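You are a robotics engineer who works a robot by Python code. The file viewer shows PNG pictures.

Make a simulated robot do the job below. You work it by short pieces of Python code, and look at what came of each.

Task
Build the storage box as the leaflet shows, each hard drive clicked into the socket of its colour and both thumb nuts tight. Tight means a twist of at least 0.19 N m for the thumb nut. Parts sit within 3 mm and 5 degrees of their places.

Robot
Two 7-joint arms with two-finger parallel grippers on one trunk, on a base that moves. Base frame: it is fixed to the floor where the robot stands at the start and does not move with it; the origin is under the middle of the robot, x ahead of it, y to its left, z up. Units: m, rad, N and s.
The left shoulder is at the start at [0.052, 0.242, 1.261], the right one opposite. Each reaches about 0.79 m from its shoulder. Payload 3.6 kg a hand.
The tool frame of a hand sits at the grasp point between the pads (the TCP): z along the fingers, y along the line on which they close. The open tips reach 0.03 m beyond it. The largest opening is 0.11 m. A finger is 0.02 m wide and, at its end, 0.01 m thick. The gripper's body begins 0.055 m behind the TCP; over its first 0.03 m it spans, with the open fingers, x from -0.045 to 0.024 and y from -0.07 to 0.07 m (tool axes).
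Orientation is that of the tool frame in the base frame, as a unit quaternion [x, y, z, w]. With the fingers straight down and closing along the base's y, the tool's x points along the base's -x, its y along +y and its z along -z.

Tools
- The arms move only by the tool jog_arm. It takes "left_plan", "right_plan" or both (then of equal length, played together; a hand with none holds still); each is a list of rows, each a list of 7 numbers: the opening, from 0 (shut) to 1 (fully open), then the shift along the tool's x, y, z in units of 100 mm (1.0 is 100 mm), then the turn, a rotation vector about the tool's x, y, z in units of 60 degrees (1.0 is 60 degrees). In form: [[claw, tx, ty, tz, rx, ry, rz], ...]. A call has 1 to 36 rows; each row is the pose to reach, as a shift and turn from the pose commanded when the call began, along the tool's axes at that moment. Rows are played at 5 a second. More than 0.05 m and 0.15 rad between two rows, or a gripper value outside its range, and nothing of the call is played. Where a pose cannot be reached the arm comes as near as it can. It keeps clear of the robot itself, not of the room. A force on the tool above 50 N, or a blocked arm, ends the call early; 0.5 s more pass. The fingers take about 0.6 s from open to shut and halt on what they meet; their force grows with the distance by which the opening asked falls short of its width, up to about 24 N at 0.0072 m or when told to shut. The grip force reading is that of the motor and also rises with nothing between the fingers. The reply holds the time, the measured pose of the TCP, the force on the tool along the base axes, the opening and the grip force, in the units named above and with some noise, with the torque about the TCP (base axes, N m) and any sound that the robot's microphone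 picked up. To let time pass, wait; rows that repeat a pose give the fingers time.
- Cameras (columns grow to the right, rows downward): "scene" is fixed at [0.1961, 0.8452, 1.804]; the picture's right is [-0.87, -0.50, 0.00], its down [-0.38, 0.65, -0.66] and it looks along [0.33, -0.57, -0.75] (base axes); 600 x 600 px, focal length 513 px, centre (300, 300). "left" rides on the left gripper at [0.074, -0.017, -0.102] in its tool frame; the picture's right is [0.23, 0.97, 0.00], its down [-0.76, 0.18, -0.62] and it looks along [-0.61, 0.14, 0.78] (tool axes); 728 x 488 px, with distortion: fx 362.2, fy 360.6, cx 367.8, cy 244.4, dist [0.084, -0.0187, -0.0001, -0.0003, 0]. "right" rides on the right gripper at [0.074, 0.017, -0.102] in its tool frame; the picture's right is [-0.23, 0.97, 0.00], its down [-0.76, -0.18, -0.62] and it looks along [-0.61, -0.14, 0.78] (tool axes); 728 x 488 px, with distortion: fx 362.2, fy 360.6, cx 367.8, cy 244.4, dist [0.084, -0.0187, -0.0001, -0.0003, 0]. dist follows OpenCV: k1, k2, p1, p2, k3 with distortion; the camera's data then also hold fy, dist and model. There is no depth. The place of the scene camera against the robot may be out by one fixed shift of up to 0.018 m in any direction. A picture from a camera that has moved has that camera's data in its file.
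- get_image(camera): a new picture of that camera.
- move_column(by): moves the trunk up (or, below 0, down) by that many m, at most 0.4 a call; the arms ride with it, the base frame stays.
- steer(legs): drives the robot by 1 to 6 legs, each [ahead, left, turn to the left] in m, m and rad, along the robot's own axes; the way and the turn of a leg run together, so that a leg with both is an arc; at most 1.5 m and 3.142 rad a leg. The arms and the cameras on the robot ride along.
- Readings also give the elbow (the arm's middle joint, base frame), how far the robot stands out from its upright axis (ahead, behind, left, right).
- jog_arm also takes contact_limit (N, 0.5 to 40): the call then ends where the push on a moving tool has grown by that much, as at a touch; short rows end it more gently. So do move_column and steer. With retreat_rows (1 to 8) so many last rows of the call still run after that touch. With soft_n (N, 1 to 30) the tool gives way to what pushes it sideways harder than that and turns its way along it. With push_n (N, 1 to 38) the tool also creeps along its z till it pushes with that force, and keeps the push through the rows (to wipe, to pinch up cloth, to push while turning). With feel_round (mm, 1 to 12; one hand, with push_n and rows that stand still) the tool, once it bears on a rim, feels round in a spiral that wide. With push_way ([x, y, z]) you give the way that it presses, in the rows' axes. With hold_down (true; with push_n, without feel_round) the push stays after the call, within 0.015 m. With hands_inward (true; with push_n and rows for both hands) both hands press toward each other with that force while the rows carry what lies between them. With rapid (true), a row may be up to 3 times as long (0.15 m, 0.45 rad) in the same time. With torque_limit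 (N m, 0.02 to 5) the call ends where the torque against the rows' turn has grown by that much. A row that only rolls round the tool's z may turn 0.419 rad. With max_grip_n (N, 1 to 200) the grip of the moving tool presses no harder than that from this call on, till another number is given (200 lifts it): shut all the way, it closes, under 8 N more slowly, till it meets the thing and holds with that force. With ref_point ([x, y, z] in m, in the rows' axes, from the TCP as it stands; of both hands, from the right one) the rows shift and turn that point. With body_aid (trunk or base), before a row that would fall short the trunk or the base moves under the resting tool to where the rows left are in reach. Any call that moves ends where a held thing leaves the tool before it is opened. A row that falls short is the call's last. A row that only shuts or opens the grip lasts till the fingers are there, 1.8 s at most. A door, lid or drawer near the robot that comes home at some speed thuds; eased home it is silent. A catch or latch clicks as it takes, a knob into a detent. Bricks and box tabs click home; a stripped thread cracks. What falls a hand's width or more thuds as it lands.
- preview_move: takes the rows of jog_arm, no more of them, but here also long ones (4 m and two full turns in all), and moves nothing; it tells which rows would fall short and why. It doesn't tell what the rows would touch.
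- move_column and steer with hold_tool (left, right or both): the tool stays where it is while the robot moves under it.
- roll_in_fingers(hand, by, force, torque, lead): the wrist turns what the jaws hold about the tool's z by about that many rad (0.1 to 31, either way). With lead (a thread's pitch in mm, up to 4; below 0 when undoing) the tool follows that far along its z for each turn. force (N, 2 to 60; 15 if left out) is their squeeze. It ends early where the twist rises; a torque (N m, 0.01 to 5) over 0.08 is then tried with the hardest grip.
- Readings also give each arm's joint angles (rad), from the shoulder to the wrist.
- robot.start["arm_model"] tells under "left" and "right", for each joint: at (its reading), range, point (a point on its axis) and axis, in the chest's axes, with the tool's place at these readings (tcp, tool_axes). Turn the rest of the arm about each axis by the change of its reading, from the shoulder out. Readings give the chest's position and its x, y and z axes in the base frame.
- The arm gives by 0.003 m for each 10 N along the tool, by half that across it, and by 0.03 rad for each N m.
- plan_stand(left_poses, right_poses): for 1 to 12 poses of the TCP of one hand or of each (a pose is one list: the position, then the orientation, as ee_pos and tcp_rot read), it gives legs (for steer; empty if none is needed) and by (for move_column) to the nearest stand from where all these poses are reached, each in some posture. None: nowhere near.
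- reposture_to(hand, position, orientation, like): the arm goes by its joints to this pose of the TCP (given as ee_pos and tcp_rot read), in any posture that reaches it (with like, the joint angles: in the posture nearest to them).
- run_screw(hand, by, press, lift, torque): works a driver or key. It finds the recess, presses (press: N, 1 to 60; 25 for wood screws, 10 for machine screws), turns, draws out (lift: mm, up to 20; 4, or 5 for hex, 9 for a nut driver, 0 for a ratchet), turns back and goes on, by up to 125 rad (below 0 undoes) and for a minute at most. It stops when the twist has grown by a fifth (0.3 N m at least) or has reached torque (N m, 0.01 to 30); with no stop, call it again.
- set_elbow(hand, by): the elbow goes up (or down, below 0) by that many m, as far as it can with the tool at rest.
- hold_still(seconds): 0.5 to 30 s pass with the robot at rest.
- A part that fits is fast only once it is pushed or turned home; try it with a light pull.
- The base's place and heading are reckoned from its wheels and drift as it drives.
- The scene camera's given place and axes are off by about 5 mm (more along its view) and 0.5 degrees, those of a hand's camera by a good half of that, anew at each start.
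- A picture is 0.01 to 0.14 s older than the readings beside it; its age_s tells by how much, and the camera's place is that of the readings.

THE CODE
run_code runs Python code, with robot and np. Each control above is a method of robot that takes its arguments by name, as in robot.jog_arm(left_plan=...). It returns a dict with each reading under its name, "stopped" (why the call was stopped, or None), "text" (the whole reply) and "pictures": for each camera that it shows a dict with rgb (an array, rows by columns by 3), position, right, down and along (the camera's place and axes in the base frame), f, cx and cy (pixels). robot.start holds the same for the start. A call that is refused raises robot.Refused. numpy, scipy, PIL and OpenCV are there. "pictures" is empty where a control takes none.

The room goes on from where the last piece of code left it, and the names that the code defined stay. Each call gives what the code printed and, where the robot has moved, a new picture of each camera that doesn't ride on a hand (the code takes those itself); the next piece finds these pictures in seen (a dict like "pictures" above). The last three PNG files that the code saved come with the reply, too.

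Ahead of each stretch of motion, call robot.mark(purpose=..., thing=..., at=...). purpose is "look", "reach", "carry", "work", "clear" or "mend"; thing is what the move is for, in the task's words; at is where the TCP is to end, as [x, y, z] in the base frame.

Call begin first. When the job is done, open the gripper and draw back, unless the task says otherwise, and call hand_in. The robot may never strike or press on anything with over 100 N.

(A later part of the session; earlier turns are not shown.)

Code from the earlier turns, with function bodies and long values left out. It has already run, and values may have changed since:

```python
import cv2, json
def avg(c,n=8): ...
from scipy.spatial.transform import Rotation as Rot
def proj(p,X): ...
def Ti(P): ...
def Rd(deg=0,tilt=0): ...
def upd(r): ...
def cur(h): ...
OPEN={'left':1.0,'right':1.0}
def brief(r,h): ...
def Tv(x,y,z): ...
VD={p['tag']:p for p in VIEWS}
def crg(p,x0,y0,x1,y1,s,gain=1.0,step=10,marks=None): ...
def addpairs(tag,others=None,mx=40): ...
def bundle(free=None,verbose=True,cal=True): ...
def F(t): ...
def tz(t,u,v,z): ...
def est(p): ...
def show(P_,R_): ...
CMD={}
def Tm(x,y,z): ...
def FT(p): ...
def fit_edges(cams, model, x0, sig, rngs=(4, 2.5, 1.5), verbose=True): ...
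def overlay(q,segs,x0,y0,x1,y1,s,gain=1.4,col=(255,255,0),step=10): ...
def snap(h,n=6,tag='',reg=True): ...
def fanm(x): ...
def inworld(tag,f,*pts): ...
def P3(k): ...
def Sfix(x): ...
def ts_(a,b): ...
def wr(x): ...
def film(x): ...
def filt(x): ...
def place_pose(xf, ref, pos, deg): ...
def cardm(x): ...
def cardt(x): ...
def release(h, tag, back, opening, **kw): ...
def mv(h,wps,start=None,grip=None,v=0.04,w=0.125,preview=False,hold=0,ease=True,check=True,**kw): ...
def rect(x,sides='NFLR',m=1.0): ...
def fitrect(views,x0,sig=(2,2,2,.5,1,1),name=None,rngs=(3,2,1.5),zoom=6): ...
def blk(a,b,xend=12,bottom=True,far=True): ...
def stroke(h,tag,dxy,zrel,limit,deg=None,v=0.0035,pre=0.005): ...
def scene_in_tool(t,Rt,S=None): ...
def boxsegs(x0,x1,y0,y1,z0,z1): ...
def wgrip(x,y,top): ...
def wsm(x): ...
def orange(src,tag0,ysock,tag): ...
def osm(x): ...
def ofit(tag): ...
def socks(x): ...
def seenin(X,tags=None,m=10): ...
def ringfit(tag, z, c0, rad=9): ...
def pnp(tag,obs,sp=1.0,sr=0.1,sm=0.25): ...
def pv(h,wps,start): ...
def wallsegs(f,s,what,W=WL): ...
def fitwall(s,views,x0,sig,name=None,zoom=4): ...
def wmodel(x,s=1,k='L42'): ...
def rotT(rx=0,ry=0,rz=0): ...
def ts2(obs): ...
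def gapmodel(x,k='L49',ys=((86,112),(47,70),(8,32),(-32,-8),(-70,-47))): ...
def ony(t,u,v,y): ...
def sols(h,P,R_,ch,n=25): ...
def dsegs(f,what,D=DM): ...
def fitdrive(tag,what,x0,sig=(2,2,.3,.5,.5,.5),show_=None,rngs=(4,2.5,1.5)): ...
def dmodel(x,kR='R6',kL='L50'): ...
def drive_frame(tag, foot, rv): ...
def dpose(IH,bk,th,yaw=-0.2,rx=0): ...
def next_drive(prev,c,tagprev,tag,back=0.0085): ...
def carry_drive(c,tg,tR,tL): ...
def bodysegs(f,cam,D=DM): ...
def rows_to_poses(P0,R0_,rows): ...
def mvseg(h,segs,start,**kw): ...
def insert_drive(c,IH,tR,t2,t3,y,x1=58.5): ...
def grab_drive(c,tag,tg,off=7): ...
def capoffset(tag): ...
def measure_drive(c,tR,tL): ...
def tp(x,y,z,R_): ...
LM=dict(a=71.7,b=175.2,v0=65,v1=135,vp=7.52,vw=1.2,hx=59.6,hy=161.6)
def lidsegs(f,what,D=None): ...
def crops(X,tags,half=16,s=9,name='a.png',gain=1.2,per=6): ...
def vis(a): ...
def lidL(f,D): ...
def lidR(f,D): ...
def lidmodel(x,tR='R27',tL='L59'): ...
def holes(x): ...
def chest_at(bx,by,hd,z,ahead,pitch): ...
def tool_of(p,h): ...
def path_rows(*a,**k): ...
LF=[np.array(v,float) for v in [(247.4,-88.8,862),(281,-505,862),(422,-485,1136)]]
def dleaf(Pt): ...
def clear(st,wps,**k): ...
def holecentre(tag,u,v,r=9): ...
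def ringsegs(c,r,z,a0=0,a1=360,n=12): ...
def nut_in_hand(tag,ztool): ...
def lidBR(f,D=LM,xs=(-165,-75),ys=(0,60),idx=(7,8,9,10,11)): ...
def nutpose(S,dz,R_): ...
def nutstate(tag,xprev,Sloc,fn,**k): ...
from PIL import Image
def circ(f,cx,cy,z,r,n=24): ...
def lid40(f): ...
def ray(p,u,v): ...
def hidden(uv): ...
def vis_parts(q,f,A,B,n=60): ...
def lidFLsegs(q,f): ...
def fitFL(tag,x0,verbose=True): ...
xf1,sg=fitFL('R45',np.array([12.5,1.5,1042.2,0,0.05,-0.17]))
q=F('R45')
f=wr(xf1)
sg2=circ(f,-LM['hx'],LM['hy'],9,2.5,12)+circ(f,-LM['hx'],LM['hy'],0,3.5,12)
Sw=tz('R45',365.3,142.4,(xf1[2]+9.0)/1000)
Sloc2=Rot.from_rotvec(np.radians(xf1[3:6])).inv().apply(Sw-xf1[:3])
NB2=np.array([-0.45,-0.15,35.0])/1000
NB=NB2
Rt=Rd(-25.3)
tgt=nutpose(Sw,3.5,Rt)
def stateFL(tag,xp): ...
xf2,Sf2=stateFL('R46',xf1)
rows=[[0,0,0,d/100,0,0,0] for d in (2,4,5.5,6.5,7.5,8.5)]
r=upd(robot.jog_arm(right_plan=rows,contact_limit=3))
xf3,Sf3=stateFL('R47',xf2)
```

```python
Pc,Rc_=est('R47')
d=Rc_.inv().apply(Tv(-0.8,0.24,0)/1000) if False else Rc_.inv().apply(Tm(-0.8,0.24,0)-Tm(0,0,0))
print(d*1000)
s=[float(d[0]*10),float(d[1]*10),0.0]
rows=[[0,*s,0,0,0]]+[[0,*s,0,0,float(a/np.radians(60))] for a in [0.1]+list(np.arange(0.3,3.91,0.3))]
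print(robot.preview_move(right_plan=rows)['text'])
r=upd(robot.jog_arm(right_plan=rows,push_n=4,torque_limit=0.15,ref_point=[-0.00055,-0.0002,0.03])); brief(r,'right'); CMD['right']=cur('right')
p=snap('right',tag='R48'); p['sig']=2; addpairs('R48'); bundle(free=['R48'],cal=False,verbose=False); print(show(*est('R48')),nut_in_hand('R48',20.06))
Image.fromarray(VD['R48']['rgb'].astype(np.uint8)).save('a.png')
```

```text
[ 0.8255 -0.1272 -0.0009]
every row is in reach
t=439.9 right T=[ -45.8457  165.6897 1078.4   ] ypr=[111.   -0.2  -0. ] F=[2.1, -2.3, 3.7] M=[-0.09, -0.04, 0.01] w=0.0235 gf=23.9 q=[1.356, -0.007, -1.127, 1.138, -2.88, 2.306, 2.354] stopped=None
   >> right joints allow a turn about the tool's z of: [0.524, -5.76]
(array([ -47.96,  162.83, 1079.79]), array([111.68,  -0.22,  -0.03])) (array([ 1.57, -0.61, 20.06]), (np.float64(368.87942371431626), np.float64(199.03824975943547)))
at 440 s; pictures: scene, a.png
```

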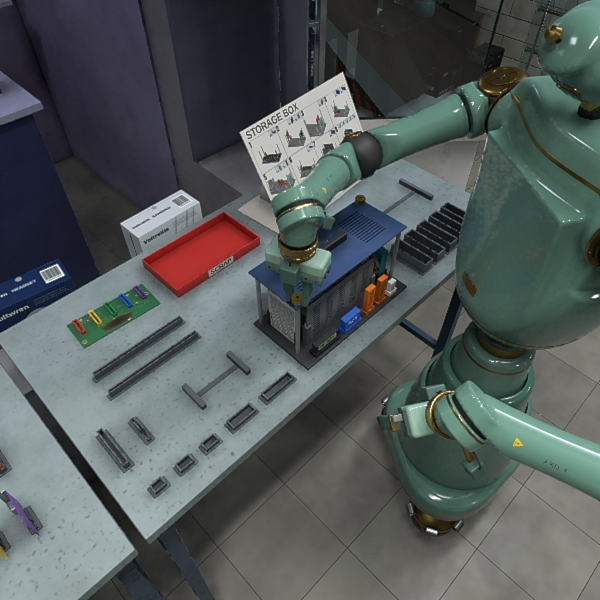

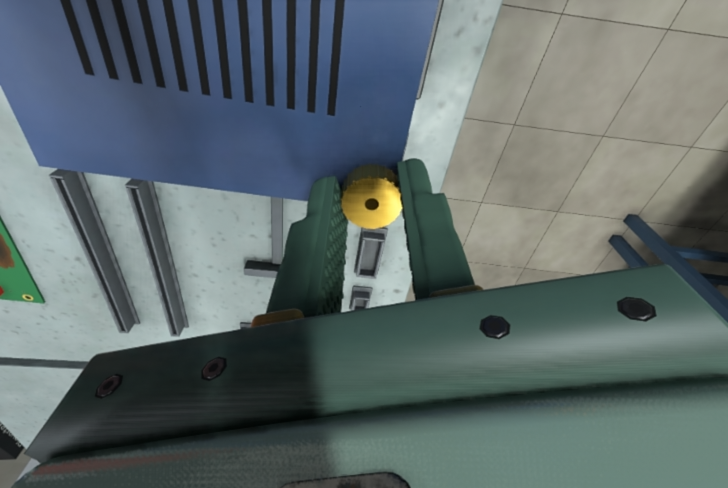

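```python
xf4,sg=fitFL('R48',xf3); Pc,Rc_=est('R48'); print('stud-nut',(Ti(wr(xf4)(*Sloc2))*1000-Ti(Pc+Rc_.apply(NB))*1000).round(2))
robot.mark(purpose='work',thing='thumb nut',at=[float(x) for x in Tm(-48.5,163.8,1077)])
r=upd(robot.roll_in_fingers(hand='right',by=31,lead=0.8,torque=0.3)); print('\n'.join(l for l in r['text'].split('\n') if not l.startswith(('left','chest','robot','stands','trunk')))); CMD['right']=cur('right')
OPEN['right']=r['right_width']/0.11
print(Ti(np.array(r['right_elbow']))*1000)
p=snap('right',tag='R49'); p['sig']=2
Image.fromarray(VD['R49']['rgb'].astype(np.uint8)).save('a.png')
```

```text
fit [  12.6     2.39 1042.57    0.03    0.08   -0.09] sd [0.08 0.03 0.12 0.05 0.04 0.04] 
  res [(25, -0.04), (2, 0.25), (25, -0.02), (25, -0.01), (25, -0.03), (25, -0.02), (25, -0.0), (25, 0.0), (25, -0.05), (25, -0.03), (25, -0.02), (25, -0.01), (25, -0.03), (25, -0.03), (25, 0.03), (25, 0.05), (25, -0.02), (25, -0.07), (25, 0.08), (24, -0.05), (23, 0.05), (23, -0.04), (22, 0.07), (23, -0.07), (21, -0.01), (22, 0.05), (3, 0.0), (3, 0.03), (3, -0.07), (3, -0.01), (3, -0.02), (3, -0.06), (3, -0.03), (3, 0.04), (3, 0.05), (3, 0.03), (3, 0.02), (3, -0.06)]
stud-nut [-0.46  0.58  6.85]
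time_s: 503.7
right_ee_pos: [0.5289, 0.2734, 1.0775]
right_tcp_rot: [-0.679, 0.735, 0.004, 0.002]
right_wrist_force: [0.2, 0.4, -0.1]
right_mean force: [0.15, 0.23, -0.55]
right_moment: [-0.01, -0.02, -0.01]
right_width: 0.0377
right_gripper_force: 0.0
right_joint angles: [1.682, 0.049, -1.691, 1.143, -2.039, 1.775, 2.908]
right_elbow: [0.5654, -0.0119, 1.291]
fingers rolled: 19.024
strokes: 7
[  60.7023  -99.7617 1291.    ]
at 504 s; pictures: scene, a.png
```

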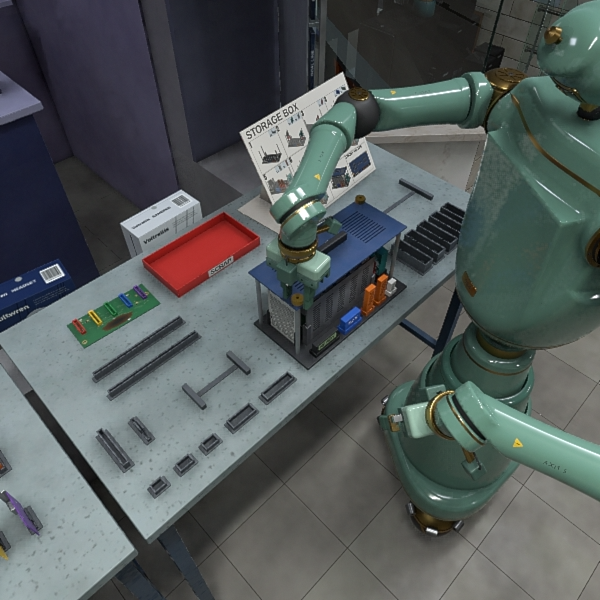

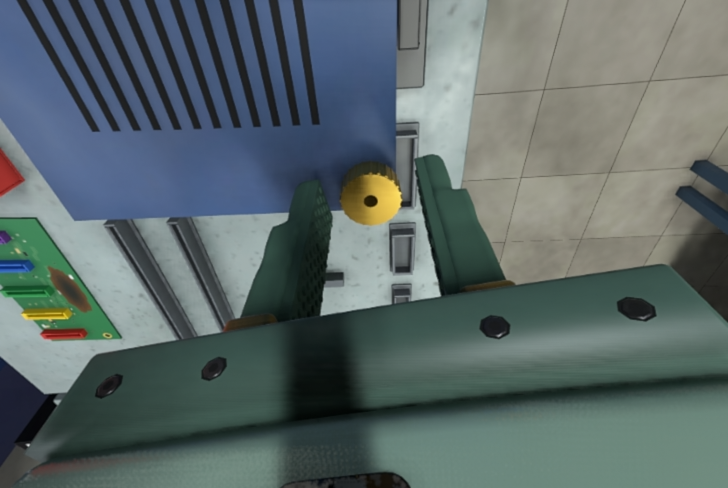

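```python
r=upd(robot.roll_in_fingers(hand='right',by=19,lead=0.8,torque=0.3)); print('\n'.join(l for l in r['text'].split('\n') if not l.startswith(('left','chest','robot','stands','trunk')))); CMD['right']=cur('right')
OPEN['right']=r['right_width']/0.11
p=snap('right',tag='R50'); p['sig']=2; addpairs('R50'); bundle(free=['R50'],cal=False,verbose=False); print(show(*est('R50')))
xf5,sg=fitFL('R50',xf4); q=F('R50'); f=wr(xf5)
c2=circ(f,Sloc2[0],Sloc2[1],15,12)+circ(f,Sloc2[0],Sloc2[1],15,2.5)+circ(f,Sloc2[0],Sloc2[1],3,12)
Image.fromarray(overlay(q,sg+c2,0,0,728,400,2,step=40)).save('a.png'); Image.fromarray(np.hstack([crg(q,330,150,420,240,7,1.3),overlay(q,c2,330,150,420,240,7,1.3)])).save('b.png')
```

```text
time_s: 527.2
right_ee_pos: [0.5289, 0.2749, 1.0766]
right_tcp_rot: [0.851, -0.525, -0.001, 0.0]
right_wrist_force: [0.6, 0.0, -0.1]
right_mean force: [0.0, -0.3, 0.34]
right_moment: [-0.01, 0.0, 0.01]
right_width: 0.0375
right_gripper_force: 0.1
right_joint angles: [1.728, 0.035, -1.772, 1.129, -1.932, 1.714, 2.377]
right_elbow: [0.5668, -0.011, 1.3024]
fingers rolled: 2.269
strokes: 3
stopped: it turns too hard, or the strokes slip, at about 0.20 N m
(array([ -48.26,  164.08, 1078.43]), array([131.4 ,  -0.14,   0.12]))
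fit [  12.42    2.34 1042.4     0.03    0.06   -0.12] sd [0.13 0.04 0.15 0.05 0.05 0.06] 
  res [(25, -0.22), None, (25, 0.02), (25, 0.06), (25, 0.01), (25, 0.05), (25, 0.03), (24, 0.02), (22, 0.03), (19, -0.0), (17, 0.02), (16, -0.03), (12, 0.02), (11, -0.06), (7, 0.04), (6, -0.07), (3, -0.04), (3, -0.03), (3, -0.04), (3, 0.03), (3, 0.05), (3, -0.09), (3, -0.02), (3, 0.03), (3, 0.03)]
at 527 s; pictures: scene, a.png, b.png
```

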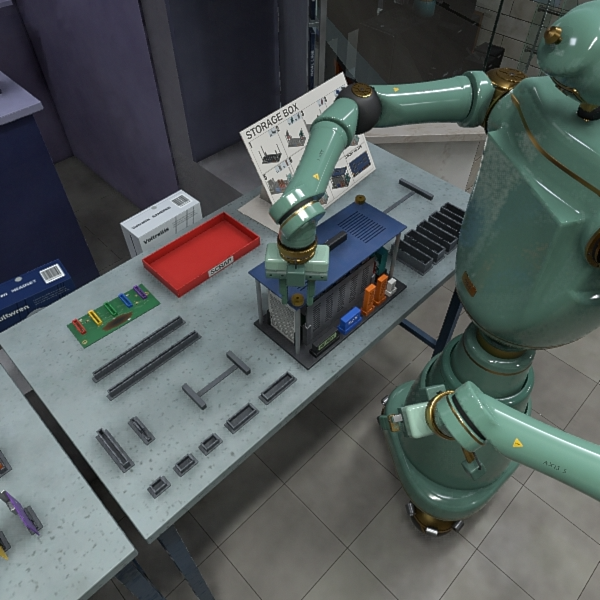

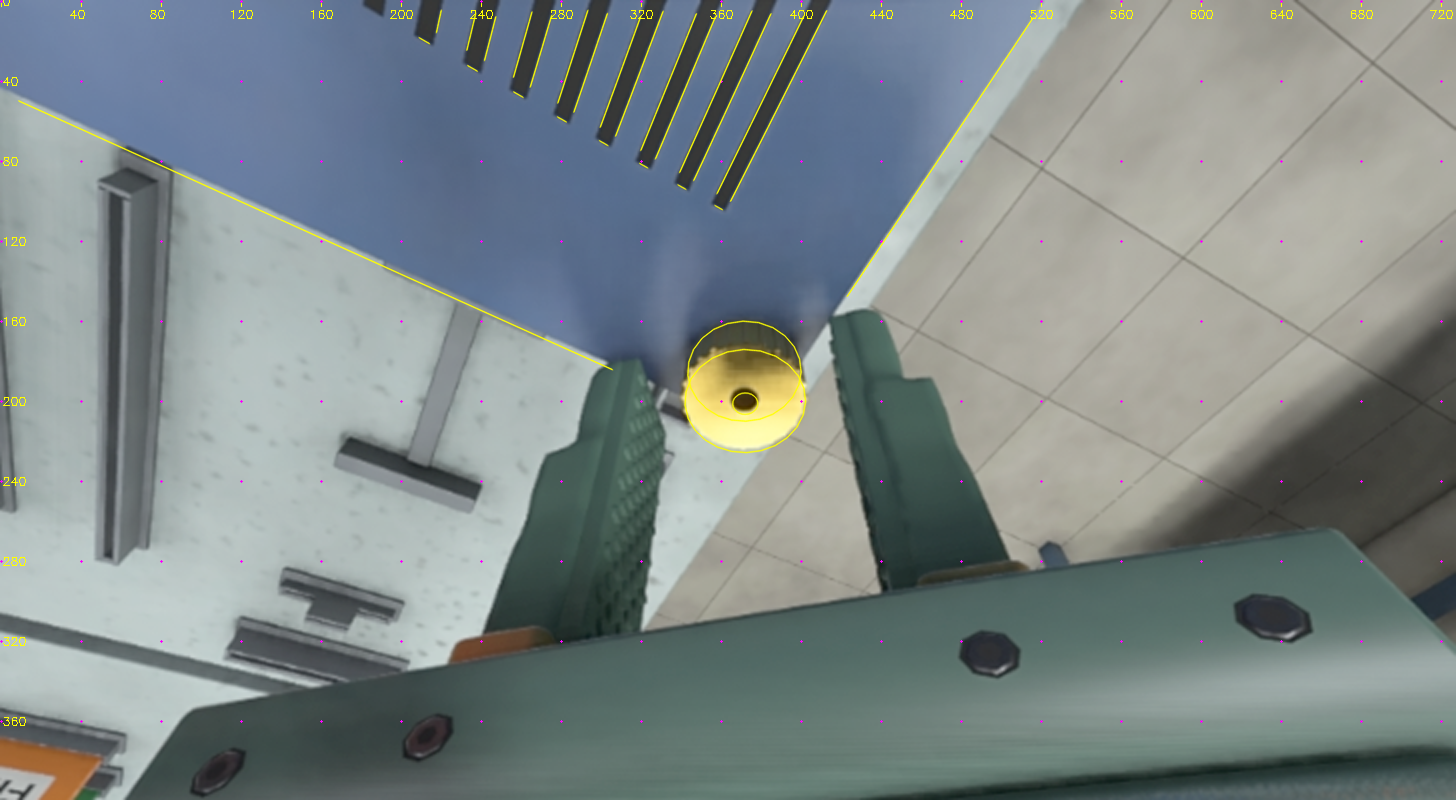

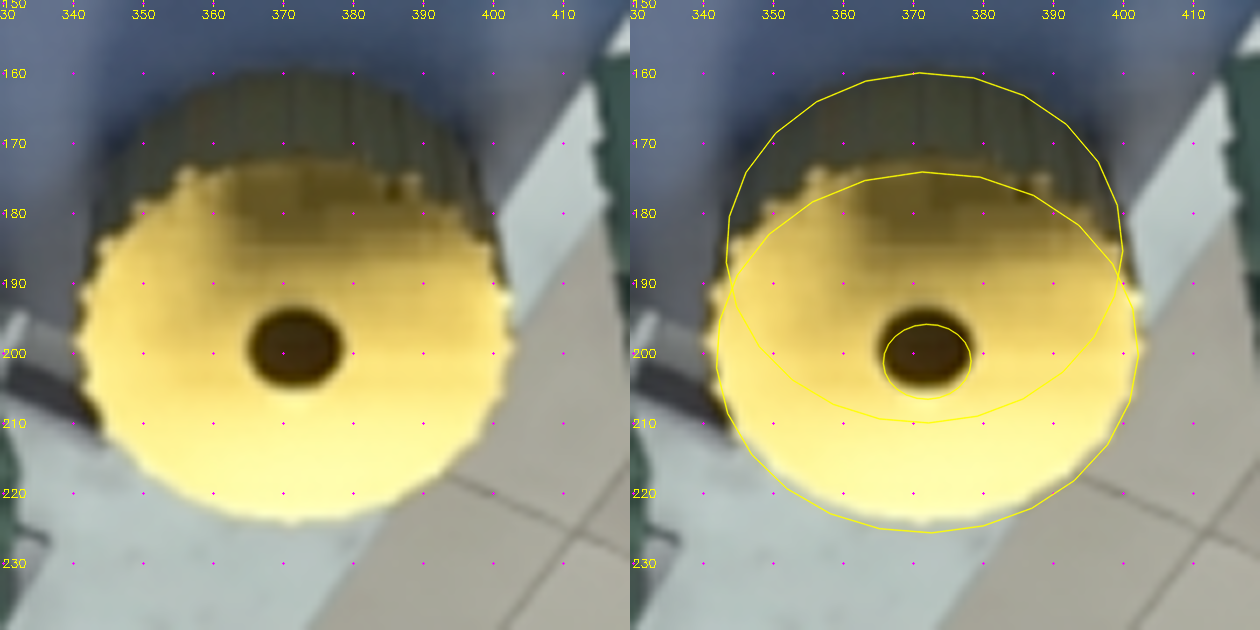

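```python
robot.mark(purpose='work',thing='thumb nut',at=[float(x) for x in Tm(-48.3,164,1077.4)])
rows=[[0,0,0,0.01,0,0,0]]+[[0,0,0,0.01,0,0,float(a/np.radians(60))] for a in np.arange(0.04,0.401,0.04)]
print(robot.preview_move(right_plan=rows)['text'])
r=upd(robot.jog_arm(right_plan=rows,torque_limit=0.3,max_grip_n=200)); OPEN['right']=0; brief(r,'right'); CMD['right']=cur('right')
p=snap('right',tag='R51'); p['sig']=2; addpairs('R51'); bundle(free=['R51'],cal=False,verbose=False); print(show(*est('R51')))
Image.fromarray(np.hstack([crg(F('R50'),330,150,420,240,7,1.3),crg(F('R51'),330,150,420,240,7,1.3)])).save('b.png')
```

```text
every row is in reach
t=530.6 right T=[ -47.376   167.9762 1076.2   ] ypr=[108.6  -0.2   0.1] F=[-1.3, 1.9, 1.4] M=[0.04, 0.01, 0.2] w=0.0235 gf=23.6 q=[1.71, 0.042, -1.744, 1.136, -1.97, 1.733, 2.77] stopped=None
   >> right joints allow a turn about the tool's z of: [0.175, -5.76]
(array([ -48.17,  163.7 , 1078.  ]), array([108.92,  -0.28,   0.07]))
at 531 s; pictures: scene, b.png
```

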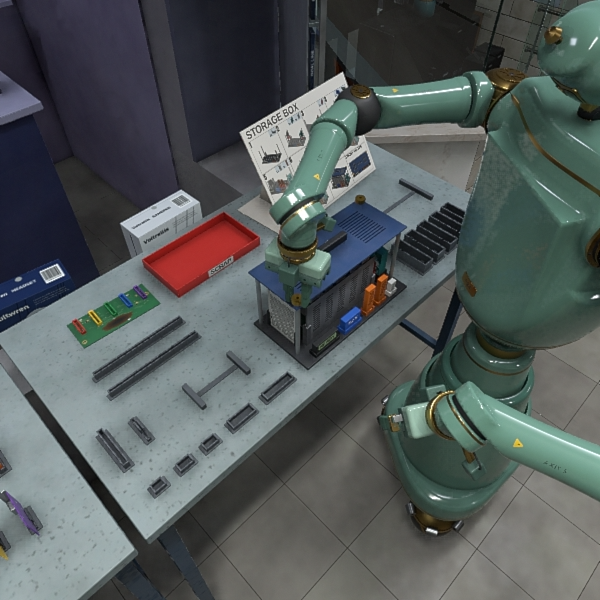

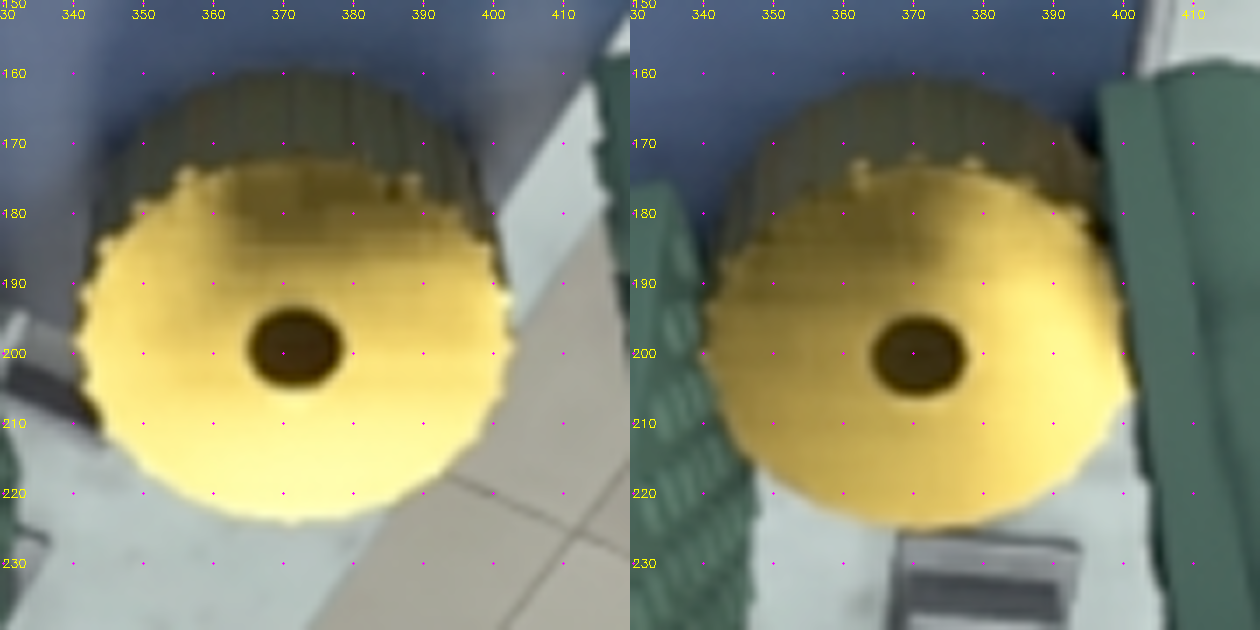

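```python
u=lambda a: float(a/np.radians(60))
rows=[[0.31,0,0,0,0,0,0]]+[[0.31,0,0,0,0,0,u(a)] for a in (-0.25,-0.6,-0.9)]+[[0,0,0,0,0,0,u(-0.9)]]
r=upd(robot.jog_arm(right_plan=rows)); brief(r,'right')
p=snap('right',tag='R52'); p['sig']=2
rows=[[0,0,0,0,0,0,u(a)] for a in np.arange(0.05,0.601,0.05)]
r=upd(robot.jog_arm(right_plan=rows,torque_limit=0.28)); brief(r,'right'); CMD['right']=cur('right')
p=snap('right',tag='R53'); p['sig']=2; addpairs('R53'); bundle(free=['R53'],cal=False,verbose=False); print(show(*est('R53')))
Image.fromarray(np.hstack([crg(F('R52'),330,150,420,240,7,1.3),crg(F('R53'),330,150,420,240,7,1.3)])).save('b.png')
```

```text
t=533.0 right T=[ -46.3801  165.7563 1077.    ] ypr=[159.8  -0.1   0. ] F=[-0.4, -2.7, 1.7] M=[-0.04, 0.03, 0.06] w=0.024 gf=23.4 q=[1.745, 0.031, -1.806, 1.131, -1.887, 1.684, 1.89] stopped=None
   >> right joints allow a turn about the tool's z of: [1.222, -4.887]
t=537.0 right T=[ -46.1359  165.6136 1077.4   ] ypr=[125.9   0.1   0.1] F=[0.0, -1.5, 0.8] M=[-0.01, 0.0, 0.26] w=0.0235 gf=24.0 q=[1.726, 0.035, -1.772, 1.129, -1.936, 1.717, 2.471] stopped=None
   >> right joints allow a turn about the tool's z of: [0.524, -5.411]
(array([ -48.23,  163.17, 1078.18]), array([126.3 ,   0.06,   0.08]))
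at 537 s; pictures: scene, b.png
```

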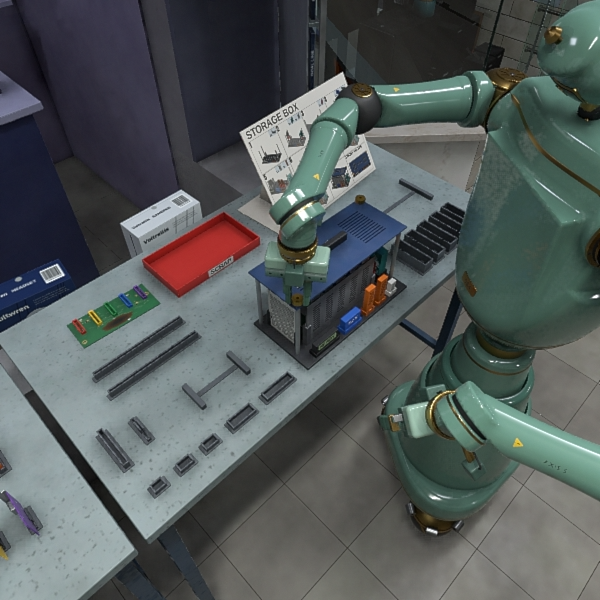

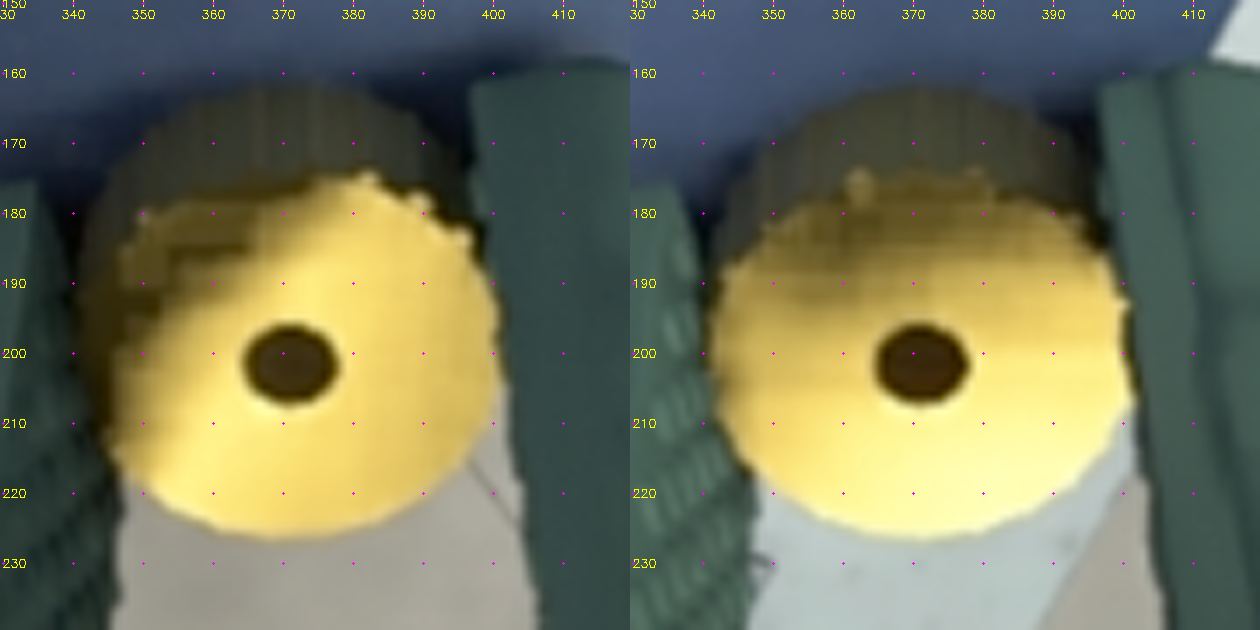

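```python
robot.mark(purpose='clear',thing='thumb nut',at=[float(x) for x in Tm(-130,110,1190)])
st=release('right','R53',0,0.4)
wps=[(Tm(-48.3,163.3,1115),Rd(128),0.6),(Tm(-130,110,1190),Rd(190),1.0)]
r=mv('right',wps,start=st)
p=snap('right',tag='R54'); p['sig']=2
p=snap('left',tag='L65'); p['sig']=2
sc=avg('scene',6)
Image.fromarray(VD['R54']['rgb'].astype(np.uint8)).save('a.png'); Image.fromarray(crg(F('L65'),200,190,540,340,4,1.4,50)).save('b.png')
Image.fromarray(crg(sc,230,170,430,380,5,1.3,50)).save('c.png')
```

```text
t=537.6 right T=[ -46.5529  166.0211 1077.4   ] ypr=[125.2   0.2   0. ] F=[0.5, -0.2, -1.1] M=[-0.03, 0.01, -0.01] w=0.0434 gf=0.1 q=[1.726, 0.033, -1.77, 1.127, -1.936, 1.717, 2.48] stopped=None
   >> right joints allow a turn about the tool's z of: [0.524, -5.411]
t=540.2 right T=[-128.9454  115.5617 1186.6   ] ypr=[-171.1    0.2   -0.4] F=[0.9, 0.4, 0.0] M=[-0.05, 0.0, -0.04] w=0.1077 gf=0.2 q=[1.99, 0.035, -1.702, 1.429, -1.789, 1.817, 1.609] stopped=None
   >> right joints allow a turn about the tool's z of: [1.396, -4.538]
at 540 s; pictures: scene, a.png, b.png, c.png
```

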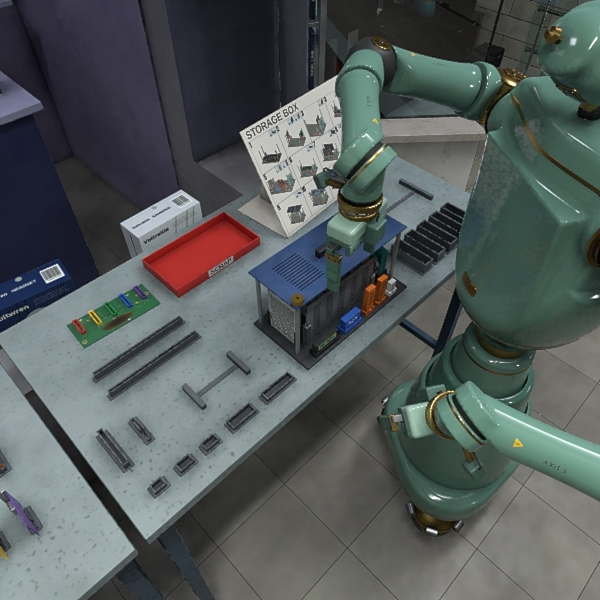

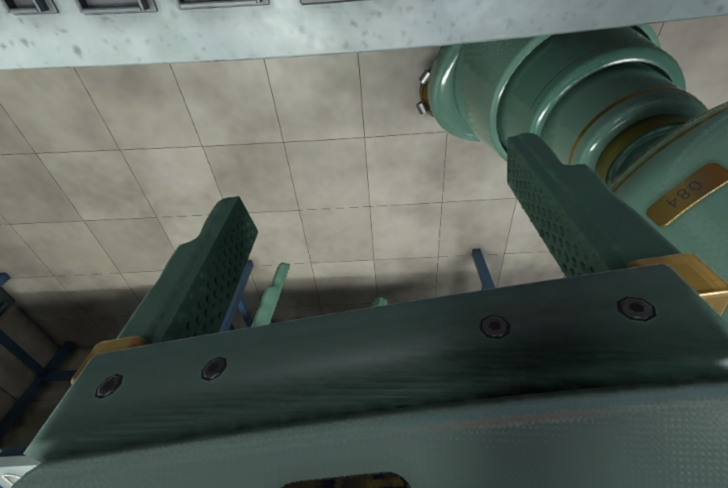

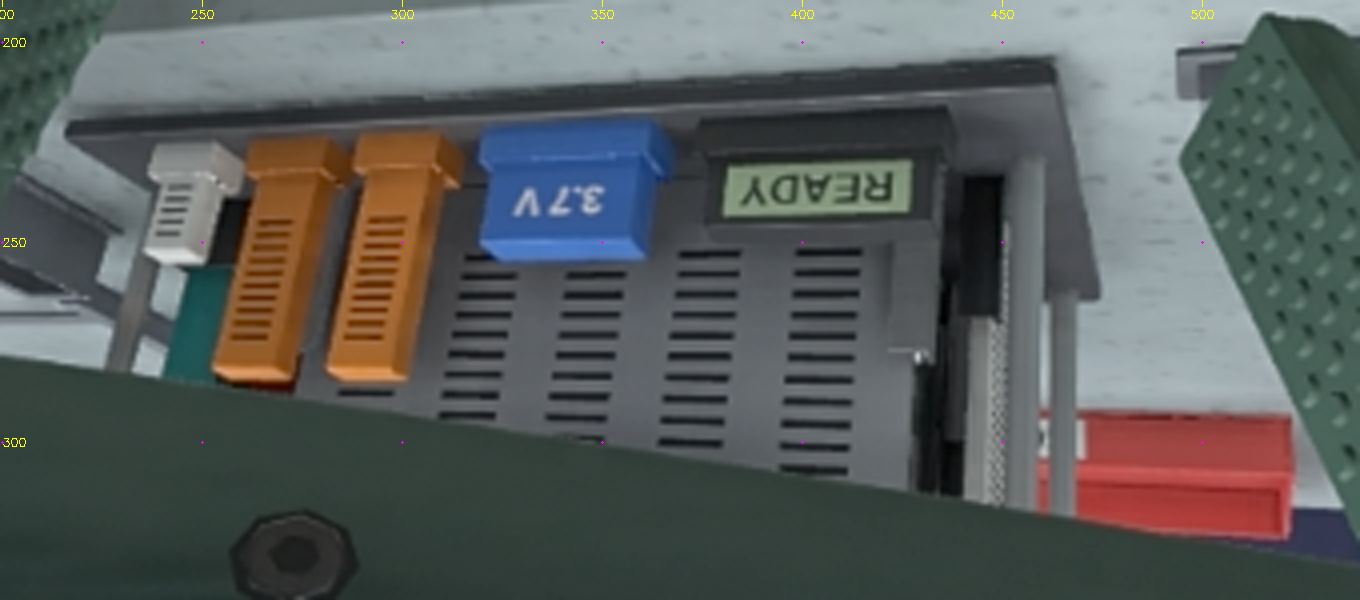

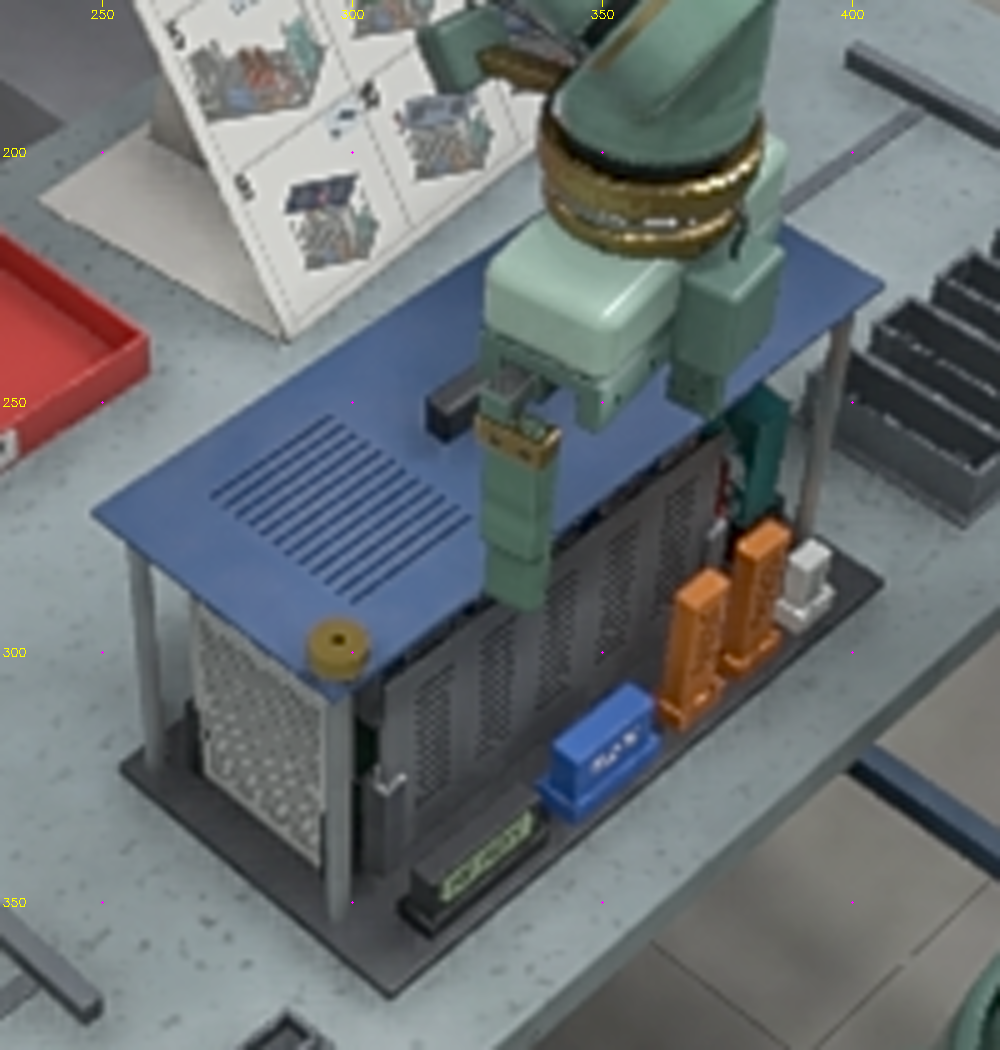

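```python
s0=robot.start['pictures']['scene']['rgb']
Image.fromarray(np.hstack([cv2.resize(s0,None,fx=1.3,fy=1.3),cv2.resize(sc['rgb'].astype(np.uint8),None,fx=1.3,fy=1.3)])).save('a.png')
print(LF)
o=np.array(LF[1],float); U=np.array(LF[0],float)-o; V=np.array(LF[2],float)-o
C=np.array([Tm(*(o+a*U+b*V)) for a in (0,1) for b in (0,1)])
best=[]
for t,p in VD.items():
    try:
        q=F(t); d=(C-np.array(q['position']))@np.array(q['along'])
        if d.min()<0.05: continue
        uv=proj(q,C)
        if (uv[:,0]>0).all() and (uv[:,0]<728).all() and (uv[:,1]>-20).all() and (uv[:,1]<330).all():
            best.append((cv2.contourArea(uv[[0,1,3,2]].astype(np.float32)),t))
    except Exception as e: pass
best.sort(reverse=True); print(best[:6])
import os; print([f for f in os.listdir('.') if 'leaf' in f.lower() or 'lf' in f.lower()])
def lfortho(q,W=1000,H=800):
    a,b=np.meshgrid(np.linspace(0,1,W),np.linspace(0,1,H))
    X=o+a[...,None]*U+b[...,None]*V
    A=Tm(0,0,0); M=np.array([Tm(1,0,0)-A,Tm(0,1,0)-A,Tm(0,0,1)-A])
    uv=proj(q,A+X.reshape(-1,3)@M).reshape(H,W,2).astype(np.float32)
    return cv2.remap(q['rgb'].astype(np.uint8),uv[...,0],uv[...,1],cv2.INTER_CUBIC)
if best: Image.fromarray(lfortho(F(best[0][1]))).save('b.png')
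```

```text
[array([247.4, -88.8, 862. ]), array([ 281., -505.,  862.]), array([ 422., -485., 1136.])]
[]
['leaf.png']
at 540 s; pictures: a.png
```

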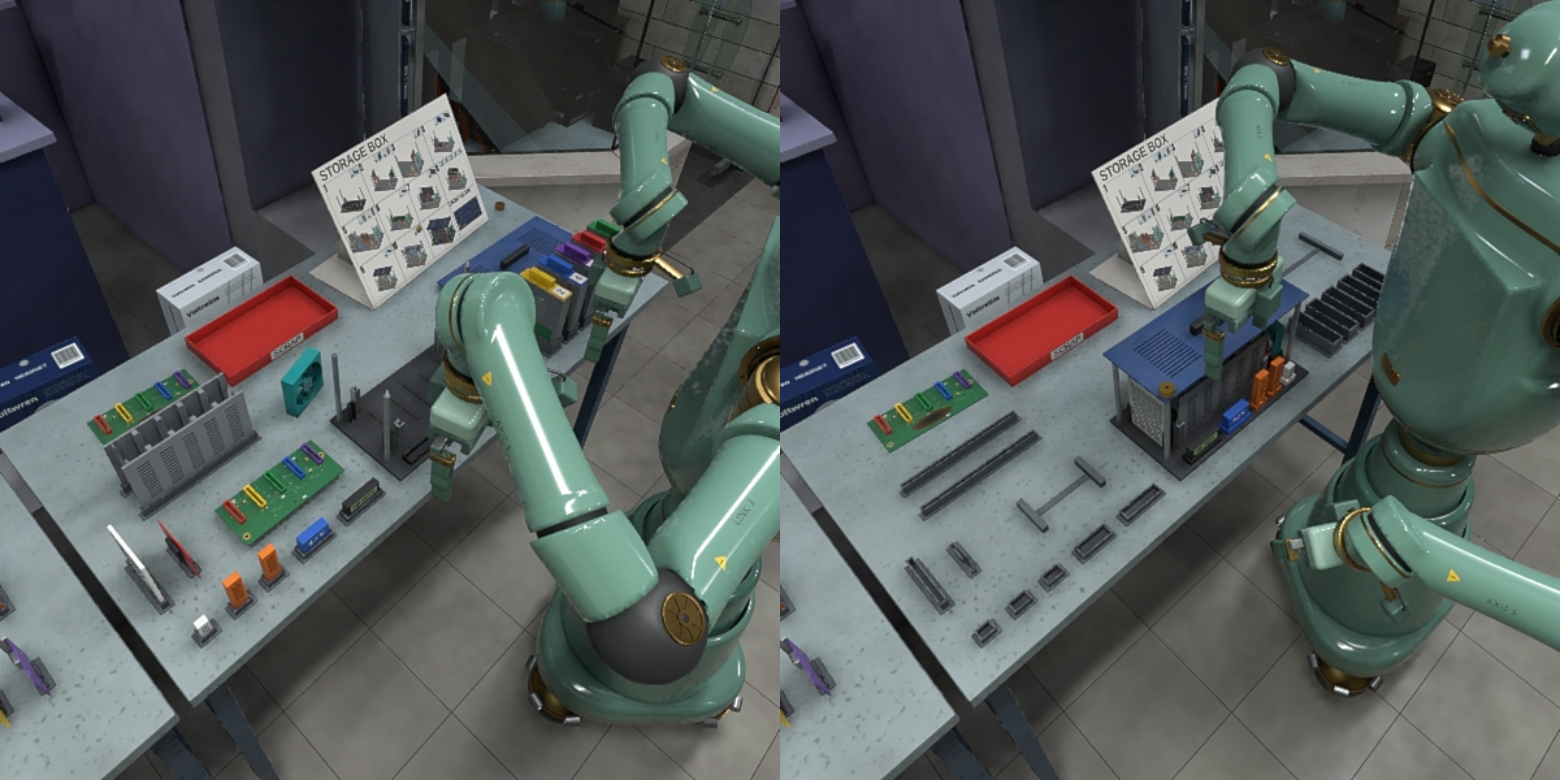

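```python
print(os.path.abspath('leaf.png'))
o=np.array(LF[0],float)+(np.array(LF[2],float)-np.array(LF[1],float)); U=np.array(LF[1],float)-np.array(LF[0],float); V=np.array(LF[1],float)-np.array(LF[2],float)
W,H=1260,930
a,b=np.meshgrid(np.linspace(0,1,W),np.linspace(0,1,H)); X=o+a[...,None]*U+b[...,None]*V
A=Tm(0,0,0); M=np.array([Tm(1,0,0)-A,Tm(0,1,0)-A,Tm(0,0,1)-A]); XW=A+X.reshape(-1,3)@M
G=XW.reshape(H,W,3)[::60,::60].reshape(-1,3); sc_=[]
for t,p in VD.items():
    if p['rgb'].shape[1]!=728: continue
    q=F(t); d=(G-np.array(q['position']))@np.array(q['along']); uv=proj(q,G)
    ok=(d>0.1)&(uv[:,0]>0)&(uv[:,0]<728)&(uv[:,1]>0)&(uv[:,1]<300)&(np.linalg.norm(G-np.array(q['position']),axis=1)<d*1.7)
    sc_.append((round(float(ok.mean()),2),round(float(np.median(d)),2),t))
sc_.sort(reverse=True); print(sc_[:10])
Image.fromarray(lfortho(sc,W,H) if False else np.array(Image.open('leaf.png'))).save('b.png')
s00=dict(robot.start['pictures']['scene'])
uv=proj(s00,XW).reshape(H,W,2).astype(np.float32); Image.fromarray(cv2.remap(s00['rgb'],uv[...,0],uv[...,1],cv2.INTER_CUBIC)).save('a.png')
t=sc_[0][2]; q=F(t); uv=proj(q,XW).reshape(H,W,2).astype(np.float32); Image.fromarray(cv2.remap(q['rgb'].astype(np.uint8),uv[...,0],uv[...,1],cv2.INTER_CUBIC)).save('c.png')
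```

```text
/workdir/runs/start0/leaf.png
[(0.51, 0.71, 'L49'), (0.5, 0.93, 'L63'), (0.5, 0.71, 'L62'), (0.5, 0.71, 'L61'), (0.5, 0.71, 'L60'), (0.5, 0.71, 'L59'), (0.5, 0.71, 'L58'), (0.5, 0.71, 'L57'), (0.5, 0.71, 'L56'), (0.5, 0.71, 'L55')]
at 540 s; pictures: b.png, a.png, c.png
```

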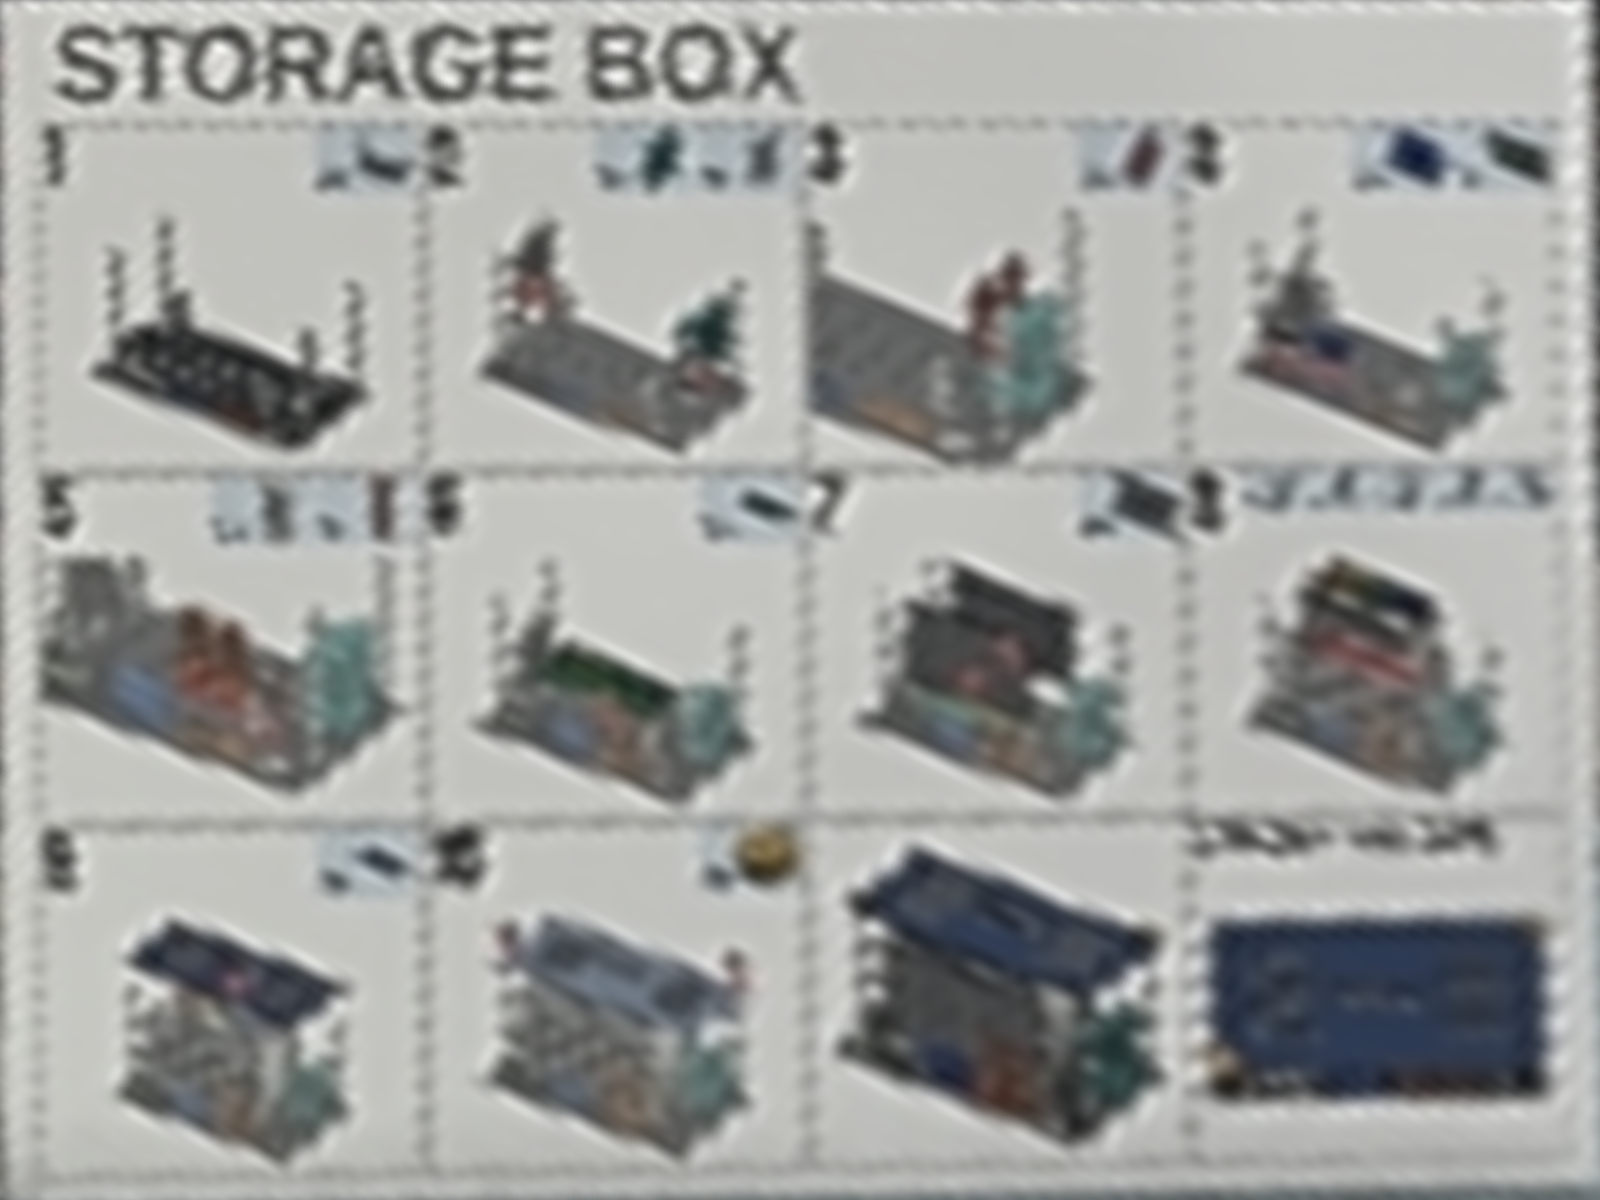

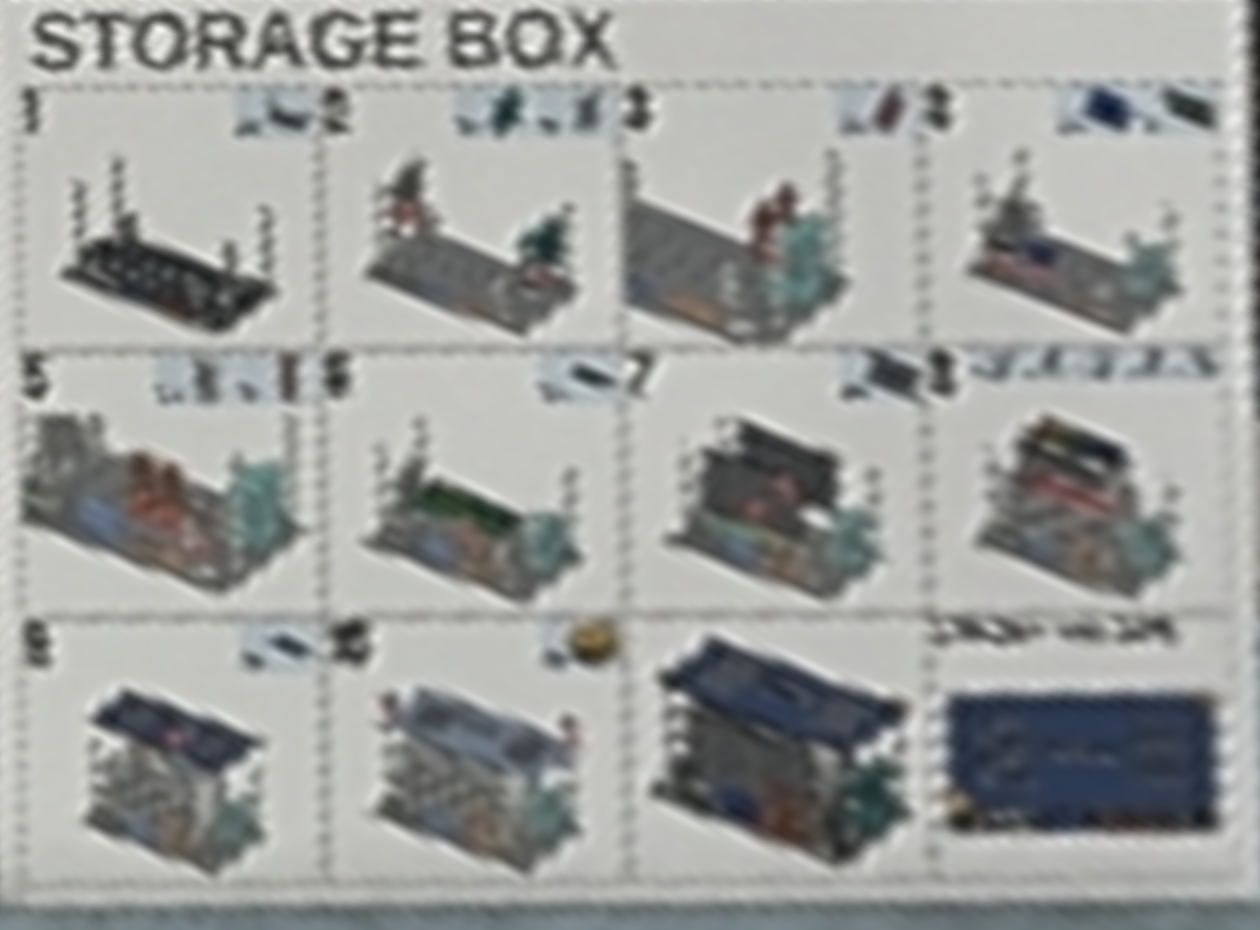

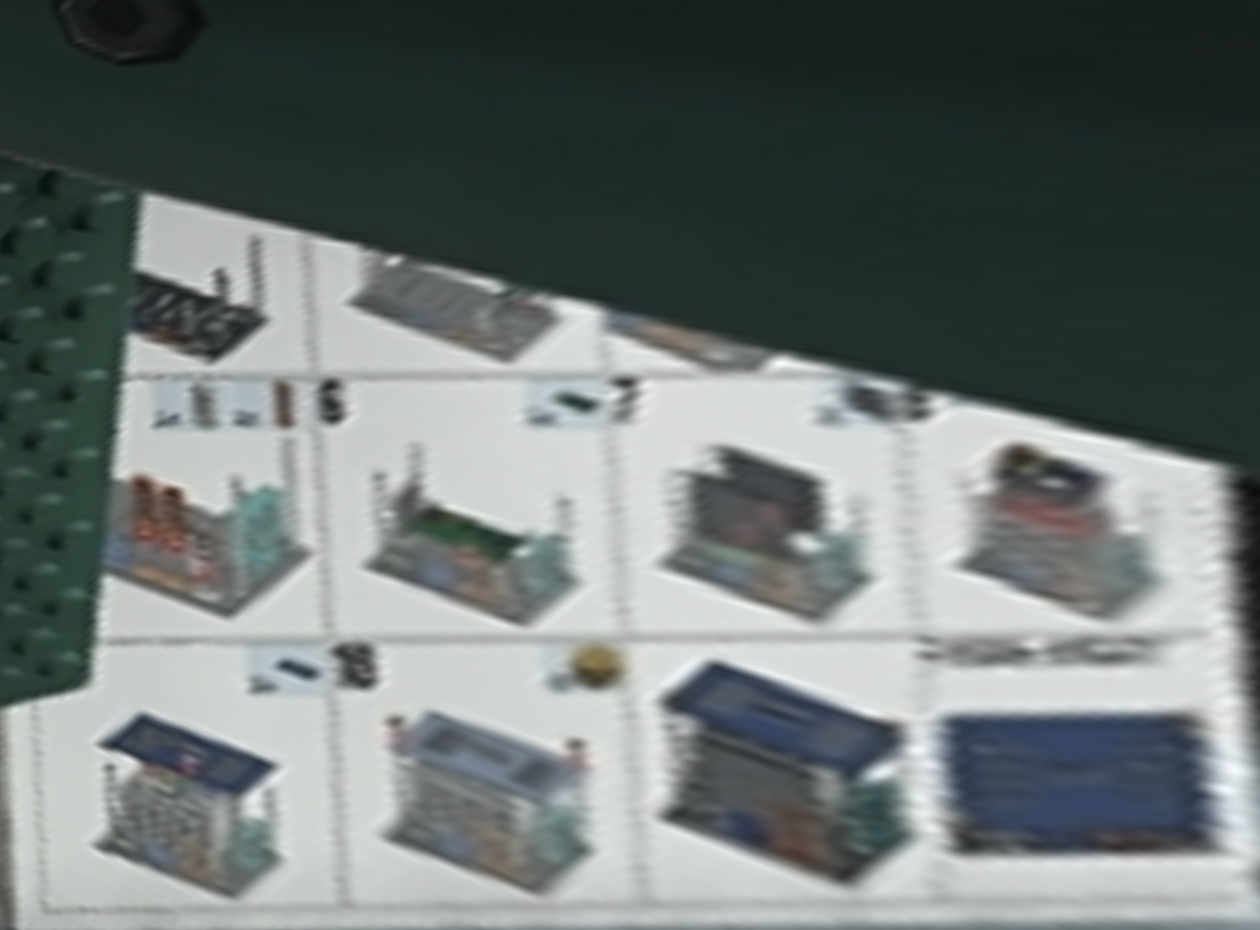

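Request:
hand_in()

```text
Handed in.
```

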